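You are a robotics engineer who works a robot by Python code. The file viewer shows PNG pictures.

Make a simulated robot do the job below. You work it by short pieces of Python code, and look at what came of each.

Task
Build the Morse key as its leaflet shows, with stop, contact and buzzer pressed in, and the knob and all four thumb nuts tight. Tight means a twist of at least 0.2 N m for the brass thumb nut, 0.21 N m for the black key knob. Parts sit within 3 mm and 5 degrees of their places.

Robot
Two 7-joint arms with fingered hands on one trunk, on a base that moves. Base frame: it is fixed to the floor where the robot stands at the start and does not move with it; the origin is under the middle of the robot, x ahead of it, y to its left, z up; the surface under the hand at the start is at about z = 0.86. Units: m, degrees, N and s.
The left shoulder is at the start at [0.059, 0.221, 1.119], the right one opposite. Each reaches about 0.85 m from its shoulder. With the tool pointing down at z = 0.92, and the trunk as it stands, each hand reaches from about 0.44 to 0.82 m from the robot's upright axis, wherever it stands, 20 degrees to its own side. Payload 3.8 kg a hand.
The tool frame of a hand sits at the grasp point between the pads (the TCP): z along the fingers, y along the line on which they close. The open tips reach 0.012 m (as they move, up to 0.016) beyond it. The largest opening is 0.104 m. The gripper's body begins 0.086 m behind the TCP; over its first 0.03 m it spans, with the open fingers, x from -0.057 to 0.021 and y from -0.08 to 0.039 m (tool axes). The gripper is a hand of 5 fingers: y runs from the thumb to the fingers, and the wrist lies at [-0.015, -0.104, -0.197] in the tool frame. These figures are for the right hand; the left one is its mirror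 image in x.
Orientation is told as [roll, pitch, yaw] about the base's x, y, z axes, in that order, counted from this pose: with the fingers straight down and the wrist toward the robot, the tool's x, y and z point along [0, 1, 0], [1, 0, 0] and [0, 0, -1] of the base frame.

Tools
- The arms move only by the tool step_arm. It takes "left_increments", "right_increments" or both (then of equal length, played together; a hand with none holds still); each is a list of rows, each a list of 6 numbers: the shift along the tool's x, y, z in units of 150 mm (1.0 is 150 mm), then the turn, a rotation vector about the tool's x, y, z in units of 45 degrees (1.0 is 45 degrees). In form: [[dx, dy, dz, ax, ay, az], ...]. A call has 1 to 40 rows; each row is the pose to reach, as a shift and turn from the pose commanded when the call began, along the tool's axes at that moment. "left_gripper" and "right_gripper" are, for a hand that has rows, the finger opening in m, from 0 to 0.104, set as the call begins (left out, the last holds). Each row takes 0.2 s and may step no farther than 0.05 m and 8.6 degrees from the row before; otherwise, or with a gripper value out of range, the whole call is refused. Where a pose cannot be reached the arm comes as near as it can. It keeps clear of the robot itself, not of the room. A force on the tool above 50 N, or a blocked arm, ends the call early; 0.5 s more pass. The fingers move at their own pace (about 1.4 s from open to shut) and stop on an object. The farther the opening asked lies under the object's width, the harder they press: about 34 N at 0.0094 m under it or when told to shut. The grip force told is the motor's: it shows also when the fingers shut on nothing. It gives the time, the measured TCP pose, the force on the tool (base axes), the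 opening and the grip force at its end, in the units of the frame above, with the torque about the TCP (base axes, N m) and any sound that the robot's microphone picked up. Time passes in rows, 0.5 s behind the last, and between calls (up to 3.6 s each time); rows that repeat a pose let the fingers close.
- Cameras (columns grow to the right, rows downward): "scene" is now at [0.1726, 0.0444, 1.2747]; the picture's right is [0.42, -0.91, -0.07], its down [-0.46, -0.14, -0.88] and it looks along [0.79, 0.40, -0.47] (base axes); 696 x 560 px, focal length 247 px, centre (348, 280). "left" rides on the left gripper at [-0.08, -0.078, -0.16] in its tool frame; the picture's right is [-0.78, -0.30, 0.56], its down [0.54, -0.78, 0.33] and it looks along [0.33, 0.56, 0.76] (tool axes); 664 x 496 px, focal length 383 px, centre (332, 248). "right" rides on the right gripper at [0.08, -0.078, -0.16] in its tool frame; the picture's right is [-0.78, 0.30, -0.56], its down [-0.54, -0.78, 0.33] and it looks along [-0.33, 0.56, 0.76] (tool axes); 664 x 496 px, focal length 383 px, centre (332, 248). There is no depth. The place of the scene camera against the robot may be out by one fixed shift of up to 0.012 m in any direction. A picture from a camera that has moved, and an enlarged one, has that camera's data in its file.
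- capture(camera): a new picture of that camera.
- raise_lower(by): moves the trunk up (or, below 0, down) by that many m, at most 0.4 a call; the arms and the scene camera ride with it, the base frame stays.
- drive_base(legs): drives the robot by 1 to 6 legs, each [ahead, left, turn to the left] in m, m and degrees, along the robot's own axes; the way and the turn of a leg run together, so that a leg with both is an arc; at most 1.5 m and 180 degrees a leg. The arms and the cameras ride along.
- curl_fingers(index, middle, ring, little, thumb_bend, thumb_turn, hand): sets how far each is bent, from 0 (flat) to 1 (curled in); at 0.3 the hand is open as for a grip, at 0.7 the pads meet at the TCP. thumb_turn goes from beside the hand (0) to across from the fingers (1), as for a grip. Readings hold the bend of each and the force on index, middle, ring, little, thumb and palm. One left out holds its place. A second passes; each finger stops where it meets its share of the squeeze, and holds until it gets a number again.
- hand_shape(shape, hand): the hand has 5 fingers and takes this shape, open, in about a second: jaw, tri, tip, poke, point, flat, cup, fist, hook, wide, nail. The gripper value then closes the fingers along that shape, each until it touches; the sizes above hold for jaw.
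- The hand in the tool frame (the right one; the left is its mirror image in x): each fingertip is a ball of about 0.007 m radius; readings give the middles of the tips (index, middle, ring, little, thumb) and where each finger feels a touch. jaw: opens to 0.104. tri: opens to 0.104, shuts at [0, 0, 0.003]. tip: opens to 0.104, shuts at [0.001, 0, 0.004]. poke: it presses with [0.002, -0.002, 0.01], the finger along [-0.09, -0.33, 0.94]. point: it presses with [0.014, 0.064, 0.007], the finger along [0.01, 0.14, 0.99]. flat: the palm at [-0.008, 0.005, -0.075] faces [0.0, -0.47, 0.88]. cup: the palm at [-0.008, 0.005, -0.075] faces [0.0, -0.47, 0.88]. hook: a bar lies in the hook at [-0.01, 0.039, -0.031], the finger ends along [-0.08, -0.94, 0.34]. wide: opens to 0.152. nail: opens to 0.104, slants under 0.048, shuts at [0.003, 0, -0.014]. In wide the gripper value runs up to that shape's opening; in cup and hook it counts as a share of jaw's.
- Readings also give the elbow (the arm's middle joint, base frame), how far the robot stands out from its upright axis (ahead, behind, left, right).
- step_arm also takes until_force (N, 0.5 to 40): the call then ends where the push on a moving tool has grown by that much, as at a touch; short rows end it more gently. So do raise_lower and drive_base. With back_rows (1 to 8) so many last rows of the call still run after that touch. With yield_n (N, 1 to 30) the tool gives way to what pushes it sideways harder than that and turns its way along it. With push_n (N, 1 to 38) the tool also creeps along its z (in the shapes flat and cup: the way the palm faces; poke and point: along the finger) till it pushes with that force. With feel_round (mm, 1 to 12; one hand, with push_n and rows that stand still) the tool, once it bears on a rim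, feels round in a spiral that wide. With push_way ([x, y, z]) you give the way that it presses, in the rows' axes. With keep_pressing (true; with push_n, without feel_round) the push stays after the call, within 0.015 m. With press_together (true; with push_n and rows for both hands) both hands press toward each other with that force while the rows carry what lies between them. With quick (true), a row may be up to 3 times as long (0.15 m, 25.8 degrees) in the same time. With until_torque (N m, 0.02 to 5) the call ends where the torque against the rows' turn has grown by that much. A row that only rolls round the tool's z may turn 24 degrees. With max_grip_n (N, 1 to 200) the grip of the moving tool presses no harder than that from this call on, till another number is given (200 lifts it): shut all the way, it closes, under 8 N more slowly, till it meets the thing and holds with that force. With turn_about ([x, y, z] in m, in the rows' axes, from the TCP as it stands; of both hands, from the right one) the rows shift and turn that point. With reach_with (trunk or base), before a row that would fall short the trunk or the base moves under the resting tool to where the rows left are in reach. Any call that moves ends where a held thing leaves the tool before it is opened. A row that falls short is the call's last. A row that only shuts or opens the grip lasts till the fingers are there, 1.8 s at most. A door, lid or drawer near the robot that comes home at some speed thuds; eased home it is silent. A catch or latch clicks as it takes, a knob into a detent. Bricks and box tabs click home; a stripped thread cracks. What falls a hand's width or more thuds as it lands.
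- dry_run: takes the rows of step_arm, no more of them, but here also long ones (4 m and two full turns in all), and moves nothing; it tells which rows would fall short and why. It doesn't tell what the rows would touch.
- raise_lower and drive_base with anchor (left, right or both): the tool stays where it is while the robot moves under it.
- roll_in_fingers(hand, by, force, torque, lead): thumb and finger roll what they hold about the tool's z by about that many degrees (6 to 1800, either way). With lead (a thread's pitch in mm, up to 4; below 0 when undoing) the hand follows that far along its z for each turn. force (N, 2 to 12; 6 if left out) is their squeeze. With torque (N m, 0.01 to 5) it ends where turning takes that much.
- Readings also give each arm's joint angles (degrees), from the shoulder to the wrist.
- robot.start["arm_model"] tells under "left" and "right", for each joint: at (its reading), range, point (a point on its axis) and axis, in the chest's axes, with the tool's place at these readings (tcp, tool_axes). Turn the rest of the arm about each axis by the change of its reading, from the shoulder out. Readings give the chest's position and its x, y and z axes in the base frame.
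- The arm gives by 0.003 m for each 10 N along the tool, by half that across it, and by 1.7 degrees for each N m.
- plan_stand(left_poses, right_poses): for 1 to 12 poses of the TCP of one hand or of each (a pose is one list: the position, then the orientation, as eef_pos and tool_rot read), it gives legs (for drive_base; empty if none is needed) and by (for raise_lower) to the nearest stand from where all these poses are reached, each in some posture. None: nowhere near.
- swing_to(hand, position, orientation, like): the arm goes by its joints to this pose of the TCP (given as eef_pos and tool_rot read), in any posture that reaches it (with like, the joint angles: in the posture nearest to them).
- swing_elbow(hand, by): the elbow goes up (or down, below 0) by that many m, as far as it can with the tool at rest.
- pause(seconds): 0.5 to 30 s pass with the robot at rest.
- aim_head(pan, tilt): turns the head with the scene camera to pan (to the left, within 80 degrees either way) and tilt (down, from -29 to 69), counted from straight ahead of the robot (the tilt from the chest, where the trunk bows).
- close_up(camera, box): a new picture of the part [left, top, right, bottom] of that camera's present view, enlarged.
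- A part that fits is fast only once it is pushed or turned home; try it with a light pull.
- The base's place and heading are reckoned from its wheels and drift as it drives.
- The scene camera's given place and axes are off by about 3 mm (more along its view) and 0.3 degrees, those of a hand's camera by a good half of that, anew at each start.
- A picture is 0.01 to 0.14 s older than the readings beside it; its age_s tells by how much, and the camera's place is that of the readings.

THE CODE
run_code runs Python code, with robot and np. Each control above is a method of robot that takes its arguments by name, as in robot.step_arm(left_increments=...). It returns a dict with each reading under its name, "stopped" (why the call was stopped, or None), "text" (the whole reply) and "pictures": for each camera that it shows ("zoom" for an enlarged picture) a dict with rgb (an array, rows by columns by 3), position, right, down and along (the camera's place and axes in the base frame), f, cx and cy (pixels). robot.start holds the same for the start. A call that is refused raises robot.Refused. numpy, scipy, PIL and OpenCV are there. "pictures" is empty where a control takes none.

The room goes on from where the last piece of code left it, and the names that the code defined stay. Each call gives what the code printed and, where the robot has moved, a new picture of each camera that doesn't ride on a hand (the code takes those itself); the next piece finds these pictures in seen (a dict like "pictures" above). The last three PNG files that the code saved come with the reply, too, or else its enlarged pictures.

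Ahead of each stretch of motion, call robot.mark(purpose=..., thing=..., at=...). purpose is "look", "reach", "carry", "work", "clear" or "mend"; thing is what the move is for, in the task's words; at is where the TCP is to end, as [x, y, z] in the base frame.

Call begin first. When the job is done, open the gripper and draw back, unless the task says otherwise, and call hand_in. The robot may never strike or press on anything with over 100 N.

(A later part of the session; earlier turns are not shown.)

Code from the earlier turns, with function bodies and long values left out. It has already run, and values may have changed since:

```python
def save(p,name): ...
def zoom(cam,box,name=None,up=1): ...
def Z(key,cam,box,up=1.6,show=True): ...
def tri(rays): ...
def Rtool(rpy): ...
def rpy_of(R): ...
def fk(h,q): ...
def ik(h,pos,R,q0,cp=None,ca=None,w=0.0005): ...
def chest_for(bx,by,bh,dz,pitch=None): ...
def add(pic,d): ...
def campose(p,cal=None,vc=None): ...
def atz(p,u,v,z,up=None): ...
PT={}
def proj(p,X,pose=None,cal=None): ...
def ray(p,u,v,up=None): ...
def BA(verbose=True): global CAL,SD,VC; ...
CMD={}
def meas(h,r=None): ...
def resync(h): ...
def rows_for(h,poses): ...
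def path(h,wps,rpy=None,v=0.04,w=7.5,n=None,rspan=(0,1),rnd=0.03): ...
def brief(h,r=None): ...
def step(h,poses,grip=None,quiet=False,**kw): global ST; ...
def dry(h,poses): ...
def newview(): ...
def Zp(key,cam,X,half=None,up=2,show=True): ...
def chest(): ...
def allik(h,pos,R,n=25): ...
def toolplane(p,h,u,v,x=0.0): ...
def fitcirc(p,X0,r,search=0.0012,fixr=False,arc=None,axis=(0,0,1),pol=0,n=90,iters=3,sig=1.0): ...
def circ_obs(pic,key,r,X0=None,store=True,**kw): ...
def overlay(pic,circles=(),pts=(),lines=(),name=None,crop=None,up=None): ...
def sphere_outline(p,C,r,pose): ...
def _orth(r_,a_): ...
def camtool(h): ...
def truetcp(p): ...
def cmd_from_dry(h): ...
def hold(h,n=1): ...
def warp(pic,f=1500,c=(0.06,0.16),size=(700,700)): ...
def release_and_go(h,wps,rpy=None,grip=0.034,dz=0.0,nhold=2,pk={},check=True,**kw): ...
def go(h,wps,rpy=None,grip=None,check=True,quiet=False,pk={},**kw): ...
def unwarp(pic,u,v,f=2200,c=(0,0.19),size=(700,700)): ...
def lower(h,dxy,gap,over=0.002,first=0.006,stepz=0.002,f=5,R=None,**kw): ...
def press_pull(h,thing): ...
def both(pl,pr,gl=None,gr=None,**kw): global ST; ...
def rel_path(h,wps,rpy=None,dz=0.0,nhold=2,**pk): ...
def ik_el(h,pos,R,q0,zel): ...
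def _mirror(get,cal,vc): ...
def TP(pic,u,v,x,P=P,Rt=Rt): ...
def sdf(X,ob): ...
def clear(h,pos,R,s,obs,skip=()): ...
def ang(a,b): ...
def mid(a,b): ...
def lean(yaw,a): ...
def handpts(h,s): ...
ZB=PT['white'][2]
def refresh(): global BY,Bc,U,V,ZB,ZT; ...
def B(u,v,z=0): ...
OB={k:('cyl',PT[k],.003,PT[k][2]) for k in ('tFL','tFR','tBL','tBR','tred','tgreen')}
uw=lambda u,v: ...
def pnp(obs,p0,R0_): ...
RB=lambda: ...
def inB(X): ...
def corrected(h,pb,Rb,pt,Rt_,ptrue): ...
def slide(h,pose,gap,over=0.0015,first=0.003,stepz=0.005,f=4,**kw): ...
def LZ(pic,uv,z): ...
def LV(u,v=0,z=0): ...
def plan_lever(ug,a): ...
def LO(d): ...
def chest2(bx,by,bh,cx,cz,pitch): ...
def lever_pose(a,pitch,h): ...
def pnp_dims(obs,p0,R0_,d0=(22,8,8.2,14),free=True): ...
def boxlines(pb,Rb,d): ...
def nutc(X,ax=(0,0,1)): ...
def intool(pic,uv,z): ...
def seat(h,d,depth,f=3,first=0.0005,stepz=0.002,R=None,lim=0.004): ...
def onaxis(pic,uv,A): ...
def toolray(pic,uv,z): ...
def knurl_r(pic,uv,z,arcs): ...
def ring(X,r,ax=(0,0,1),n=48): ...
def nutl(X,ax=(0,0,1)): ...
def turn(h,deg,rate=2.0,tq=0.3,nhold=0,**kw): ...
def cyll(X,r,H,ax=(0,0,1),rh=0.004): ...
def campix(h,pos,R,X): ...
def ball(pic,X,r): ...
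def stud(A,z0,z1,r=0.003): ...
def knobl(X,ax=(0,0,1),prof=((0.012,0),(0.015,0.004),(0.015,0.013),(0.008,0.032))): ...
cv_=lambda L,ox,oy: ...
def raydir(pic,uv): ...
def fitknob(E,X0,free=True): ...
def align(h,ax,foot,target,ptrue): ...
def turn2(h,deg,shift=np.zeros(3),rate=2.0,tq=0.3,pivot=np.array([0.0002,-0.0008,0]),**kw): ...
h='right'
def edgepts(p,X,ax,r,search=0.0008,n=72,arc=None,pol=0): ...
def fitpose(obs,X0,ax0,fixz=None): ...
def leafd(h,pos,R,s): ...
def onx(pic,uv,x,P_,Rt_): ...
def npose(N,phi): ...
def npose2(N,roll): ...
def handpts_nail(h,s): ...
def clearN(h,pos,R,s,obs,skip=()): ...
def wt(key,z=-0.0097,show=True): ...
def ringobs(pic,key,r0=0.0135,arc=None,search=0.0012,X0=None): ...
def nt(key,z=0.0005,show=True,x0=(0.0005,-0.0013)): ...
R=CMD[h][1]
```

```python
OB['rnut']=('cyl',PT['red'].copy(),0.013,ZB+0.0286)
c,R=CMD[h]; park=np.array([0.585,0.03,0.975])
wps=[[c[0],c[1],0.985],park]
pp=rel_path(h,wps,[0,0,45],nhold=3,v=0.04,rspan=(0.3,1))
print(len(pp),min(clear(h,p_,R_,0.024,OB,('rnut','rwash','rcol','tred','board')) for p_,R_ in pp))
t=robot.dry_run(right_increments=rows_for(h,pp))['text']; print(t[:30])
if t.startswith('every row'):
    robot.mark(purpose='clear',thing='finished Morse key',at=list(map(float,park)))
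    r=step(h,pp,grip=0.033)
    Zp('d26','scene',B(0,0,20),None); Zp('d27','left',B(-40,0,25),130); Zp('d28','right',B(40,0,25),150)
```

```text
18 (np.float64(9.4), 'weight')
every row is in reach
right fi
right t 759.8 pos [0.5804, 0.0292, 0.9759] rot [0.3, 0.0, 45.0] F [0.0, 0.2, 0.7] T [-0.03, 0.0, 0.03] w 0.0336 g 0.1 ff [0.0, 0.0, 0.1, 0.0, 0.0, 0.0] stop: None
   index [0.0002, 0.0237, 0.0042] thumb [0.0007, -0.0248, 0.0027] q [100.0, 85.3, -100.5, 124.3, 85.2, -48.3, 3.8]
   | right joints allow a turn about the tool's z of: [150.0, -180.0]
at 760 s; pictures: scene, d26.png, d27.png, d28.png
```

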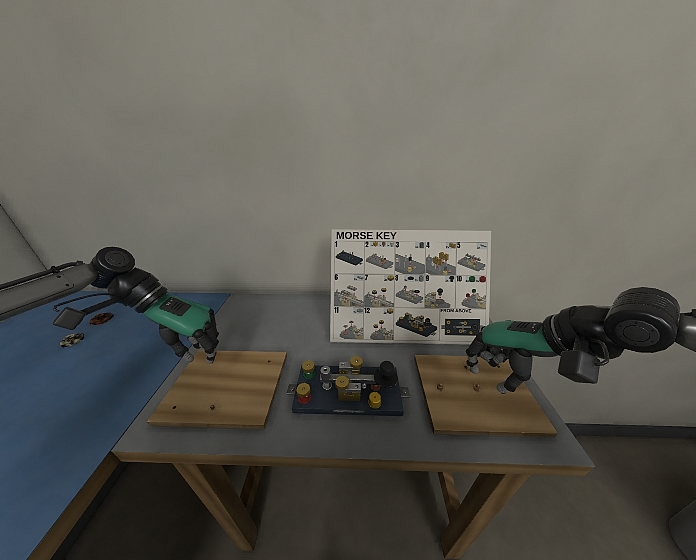

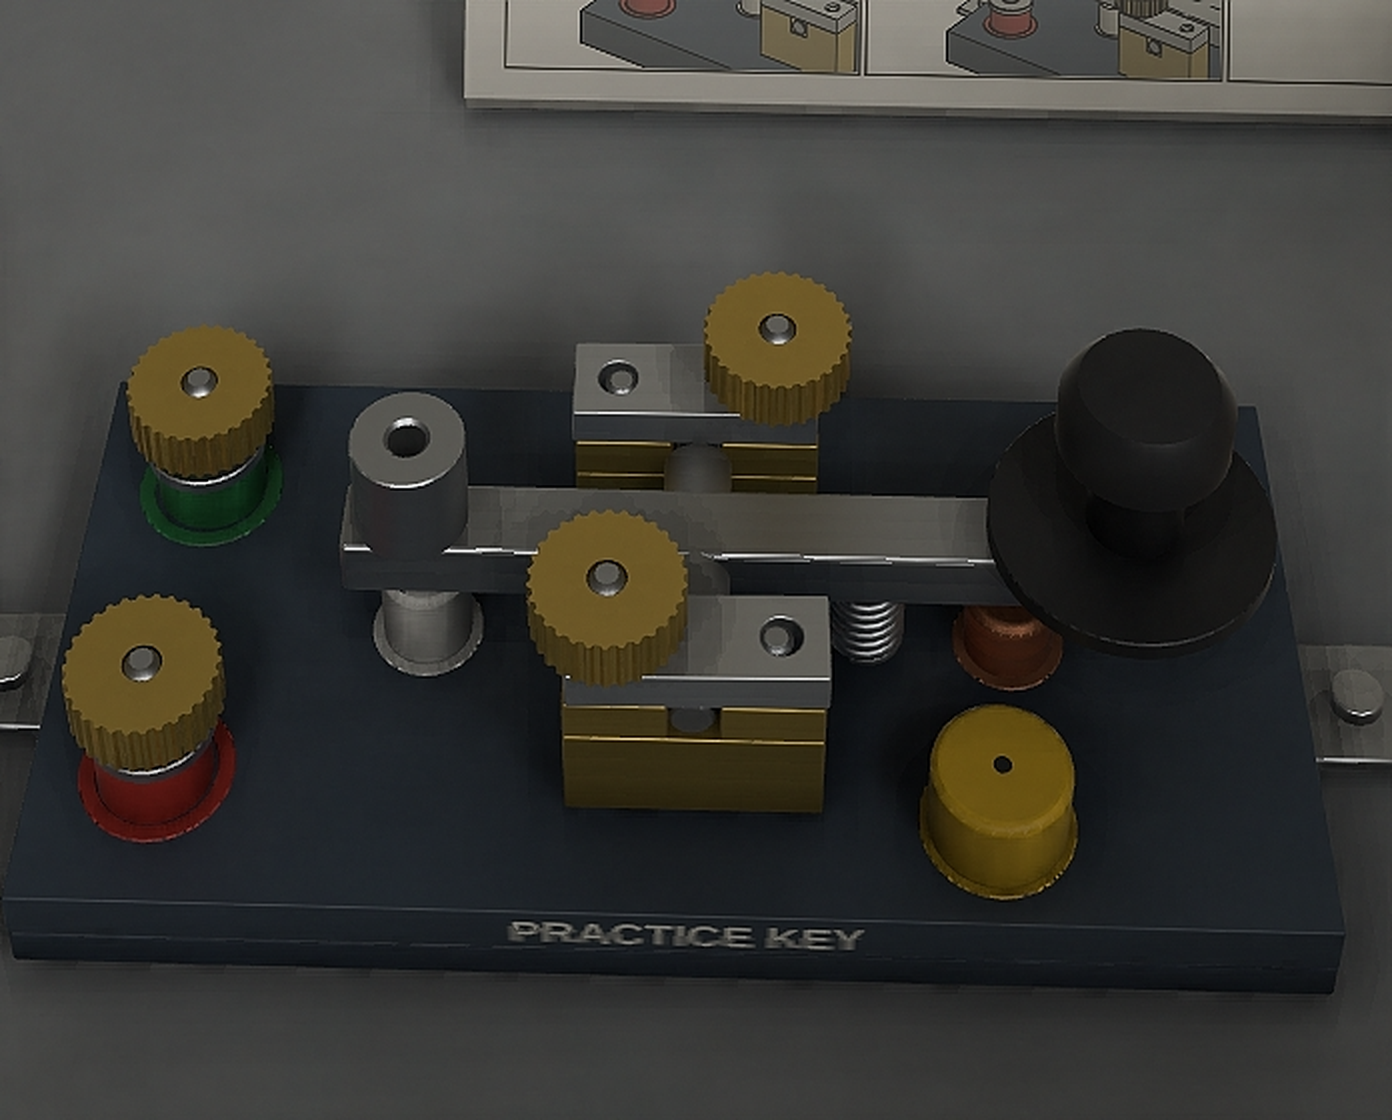

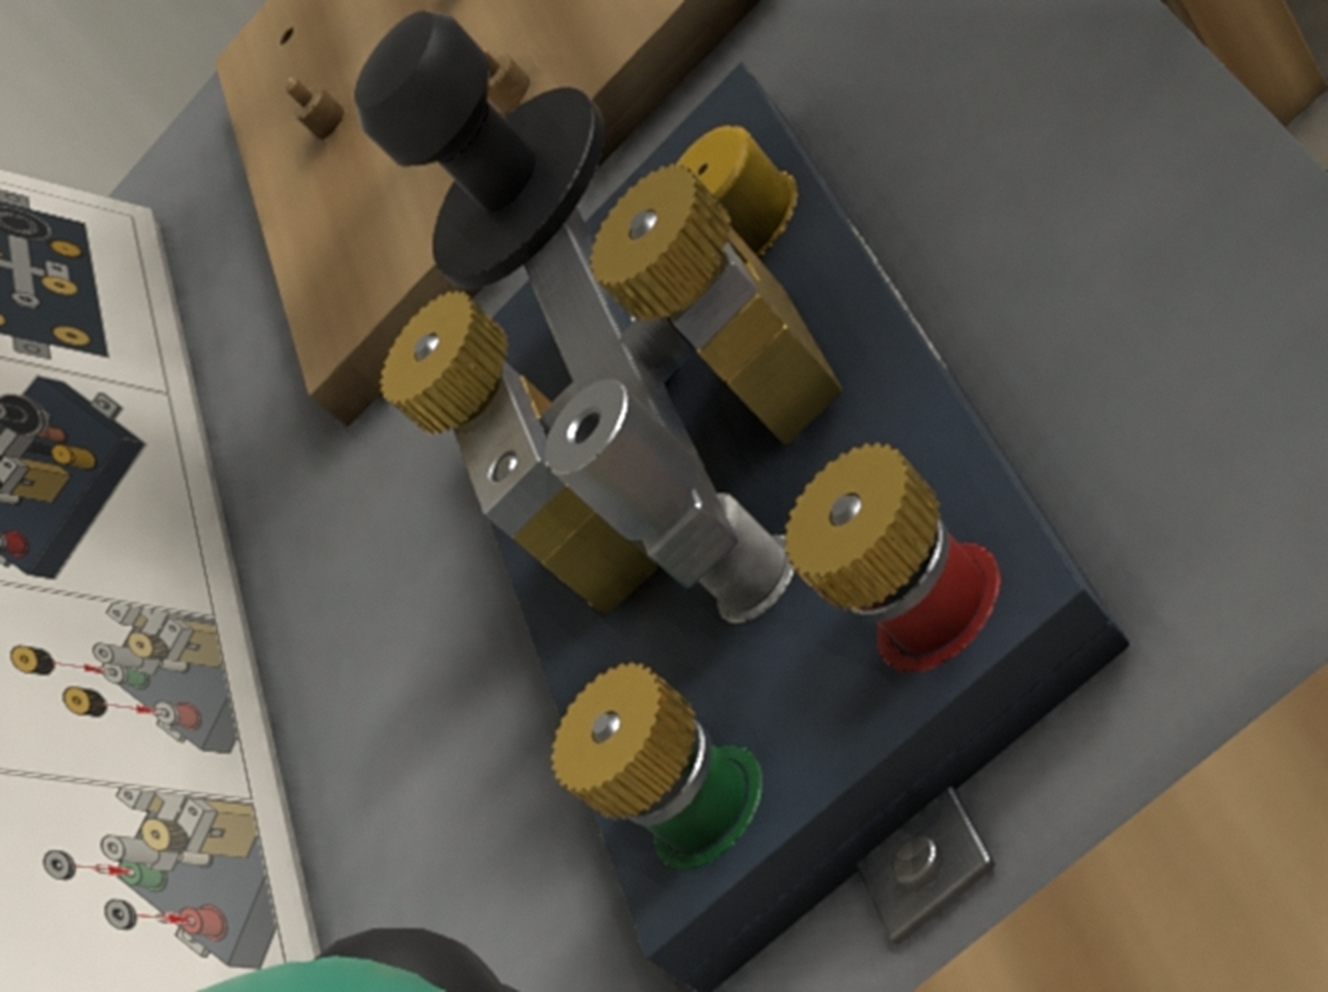

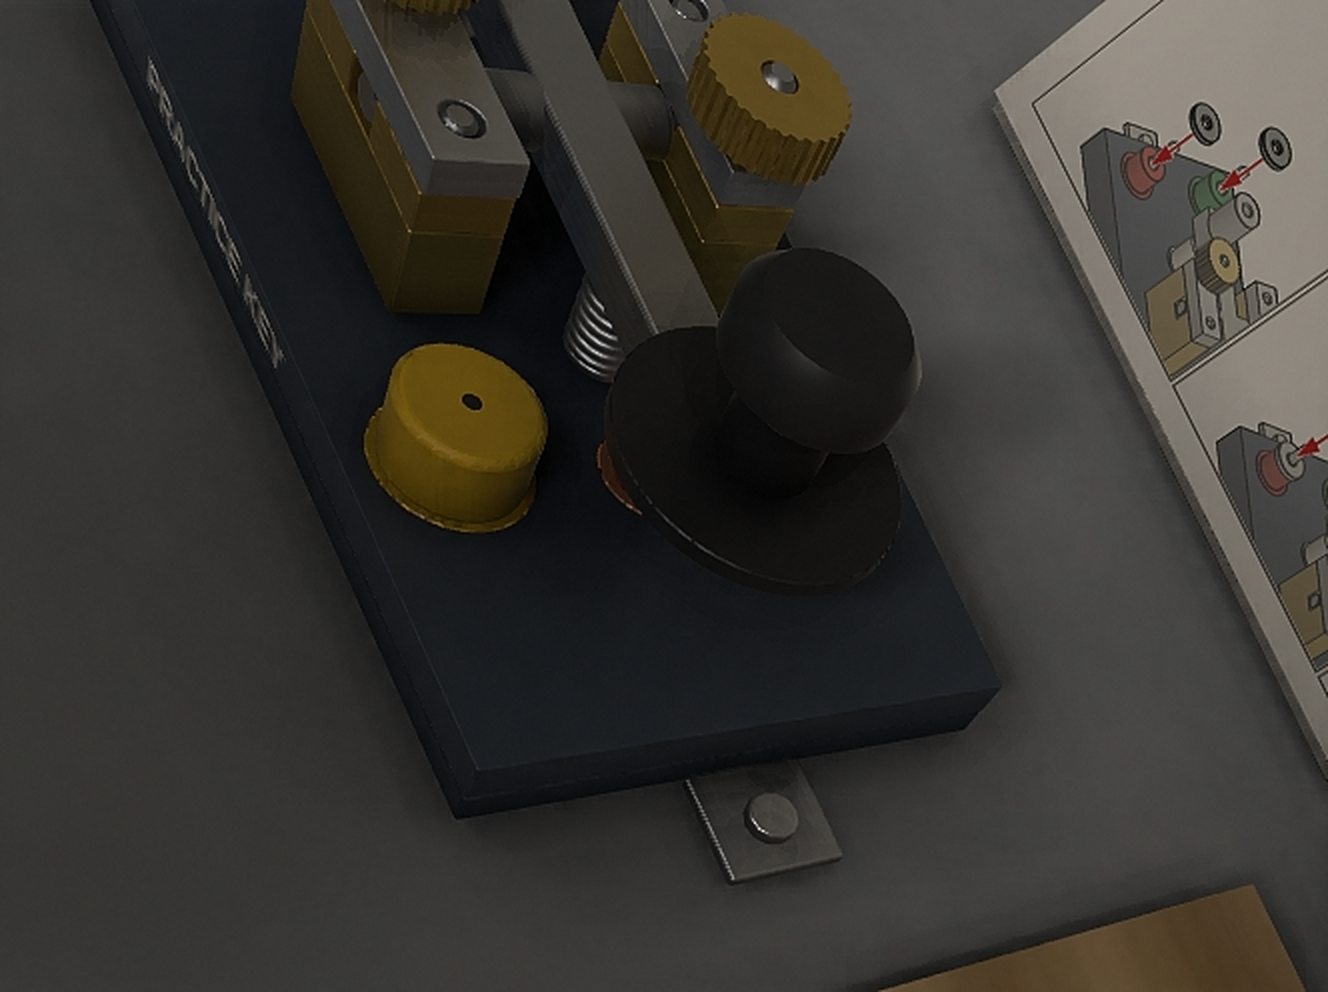

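```python
from PIL import Image
for cam in ("scene","left","right"):
    r = robot.capture(camera=cam)
    p = r["pictures"][cam]
    Image.fromarray(np.asarray(p["rgb"]).astype(np.uint8)).save(f"final_{cam}.png")
print(r["text"][:1500])
```

```text
taken
at 760 s; pictures: final_scene.png, final_left.png, final_right.png
```

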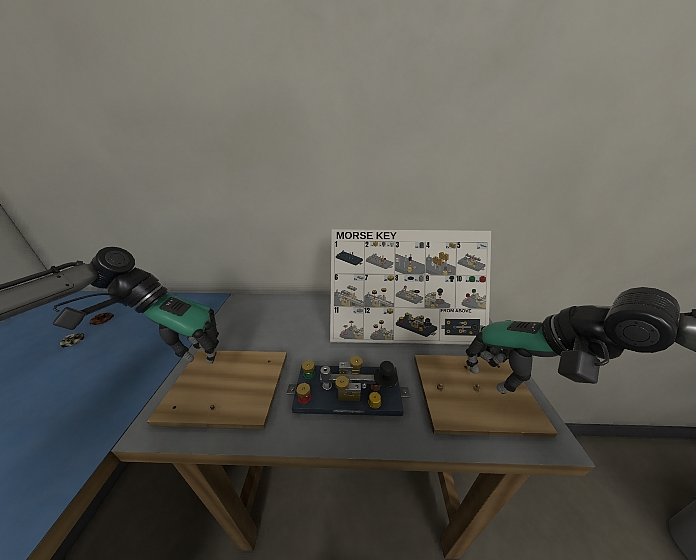

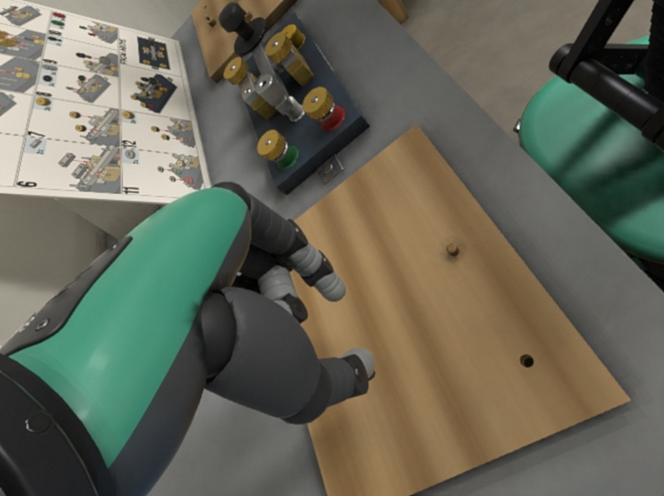

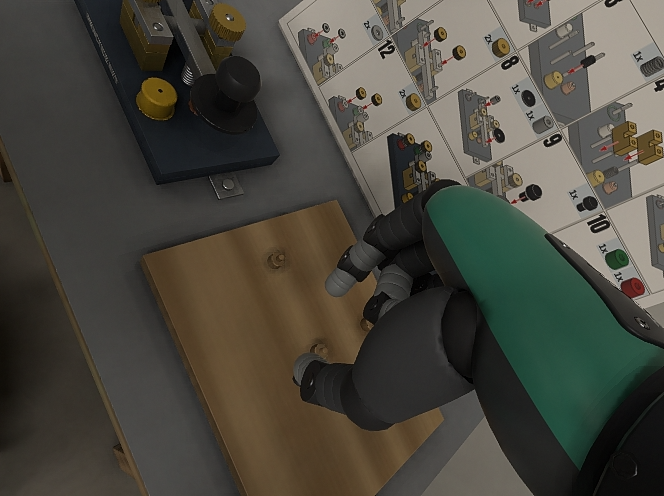

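Request:
hand_in()

```text
Handed in.
```

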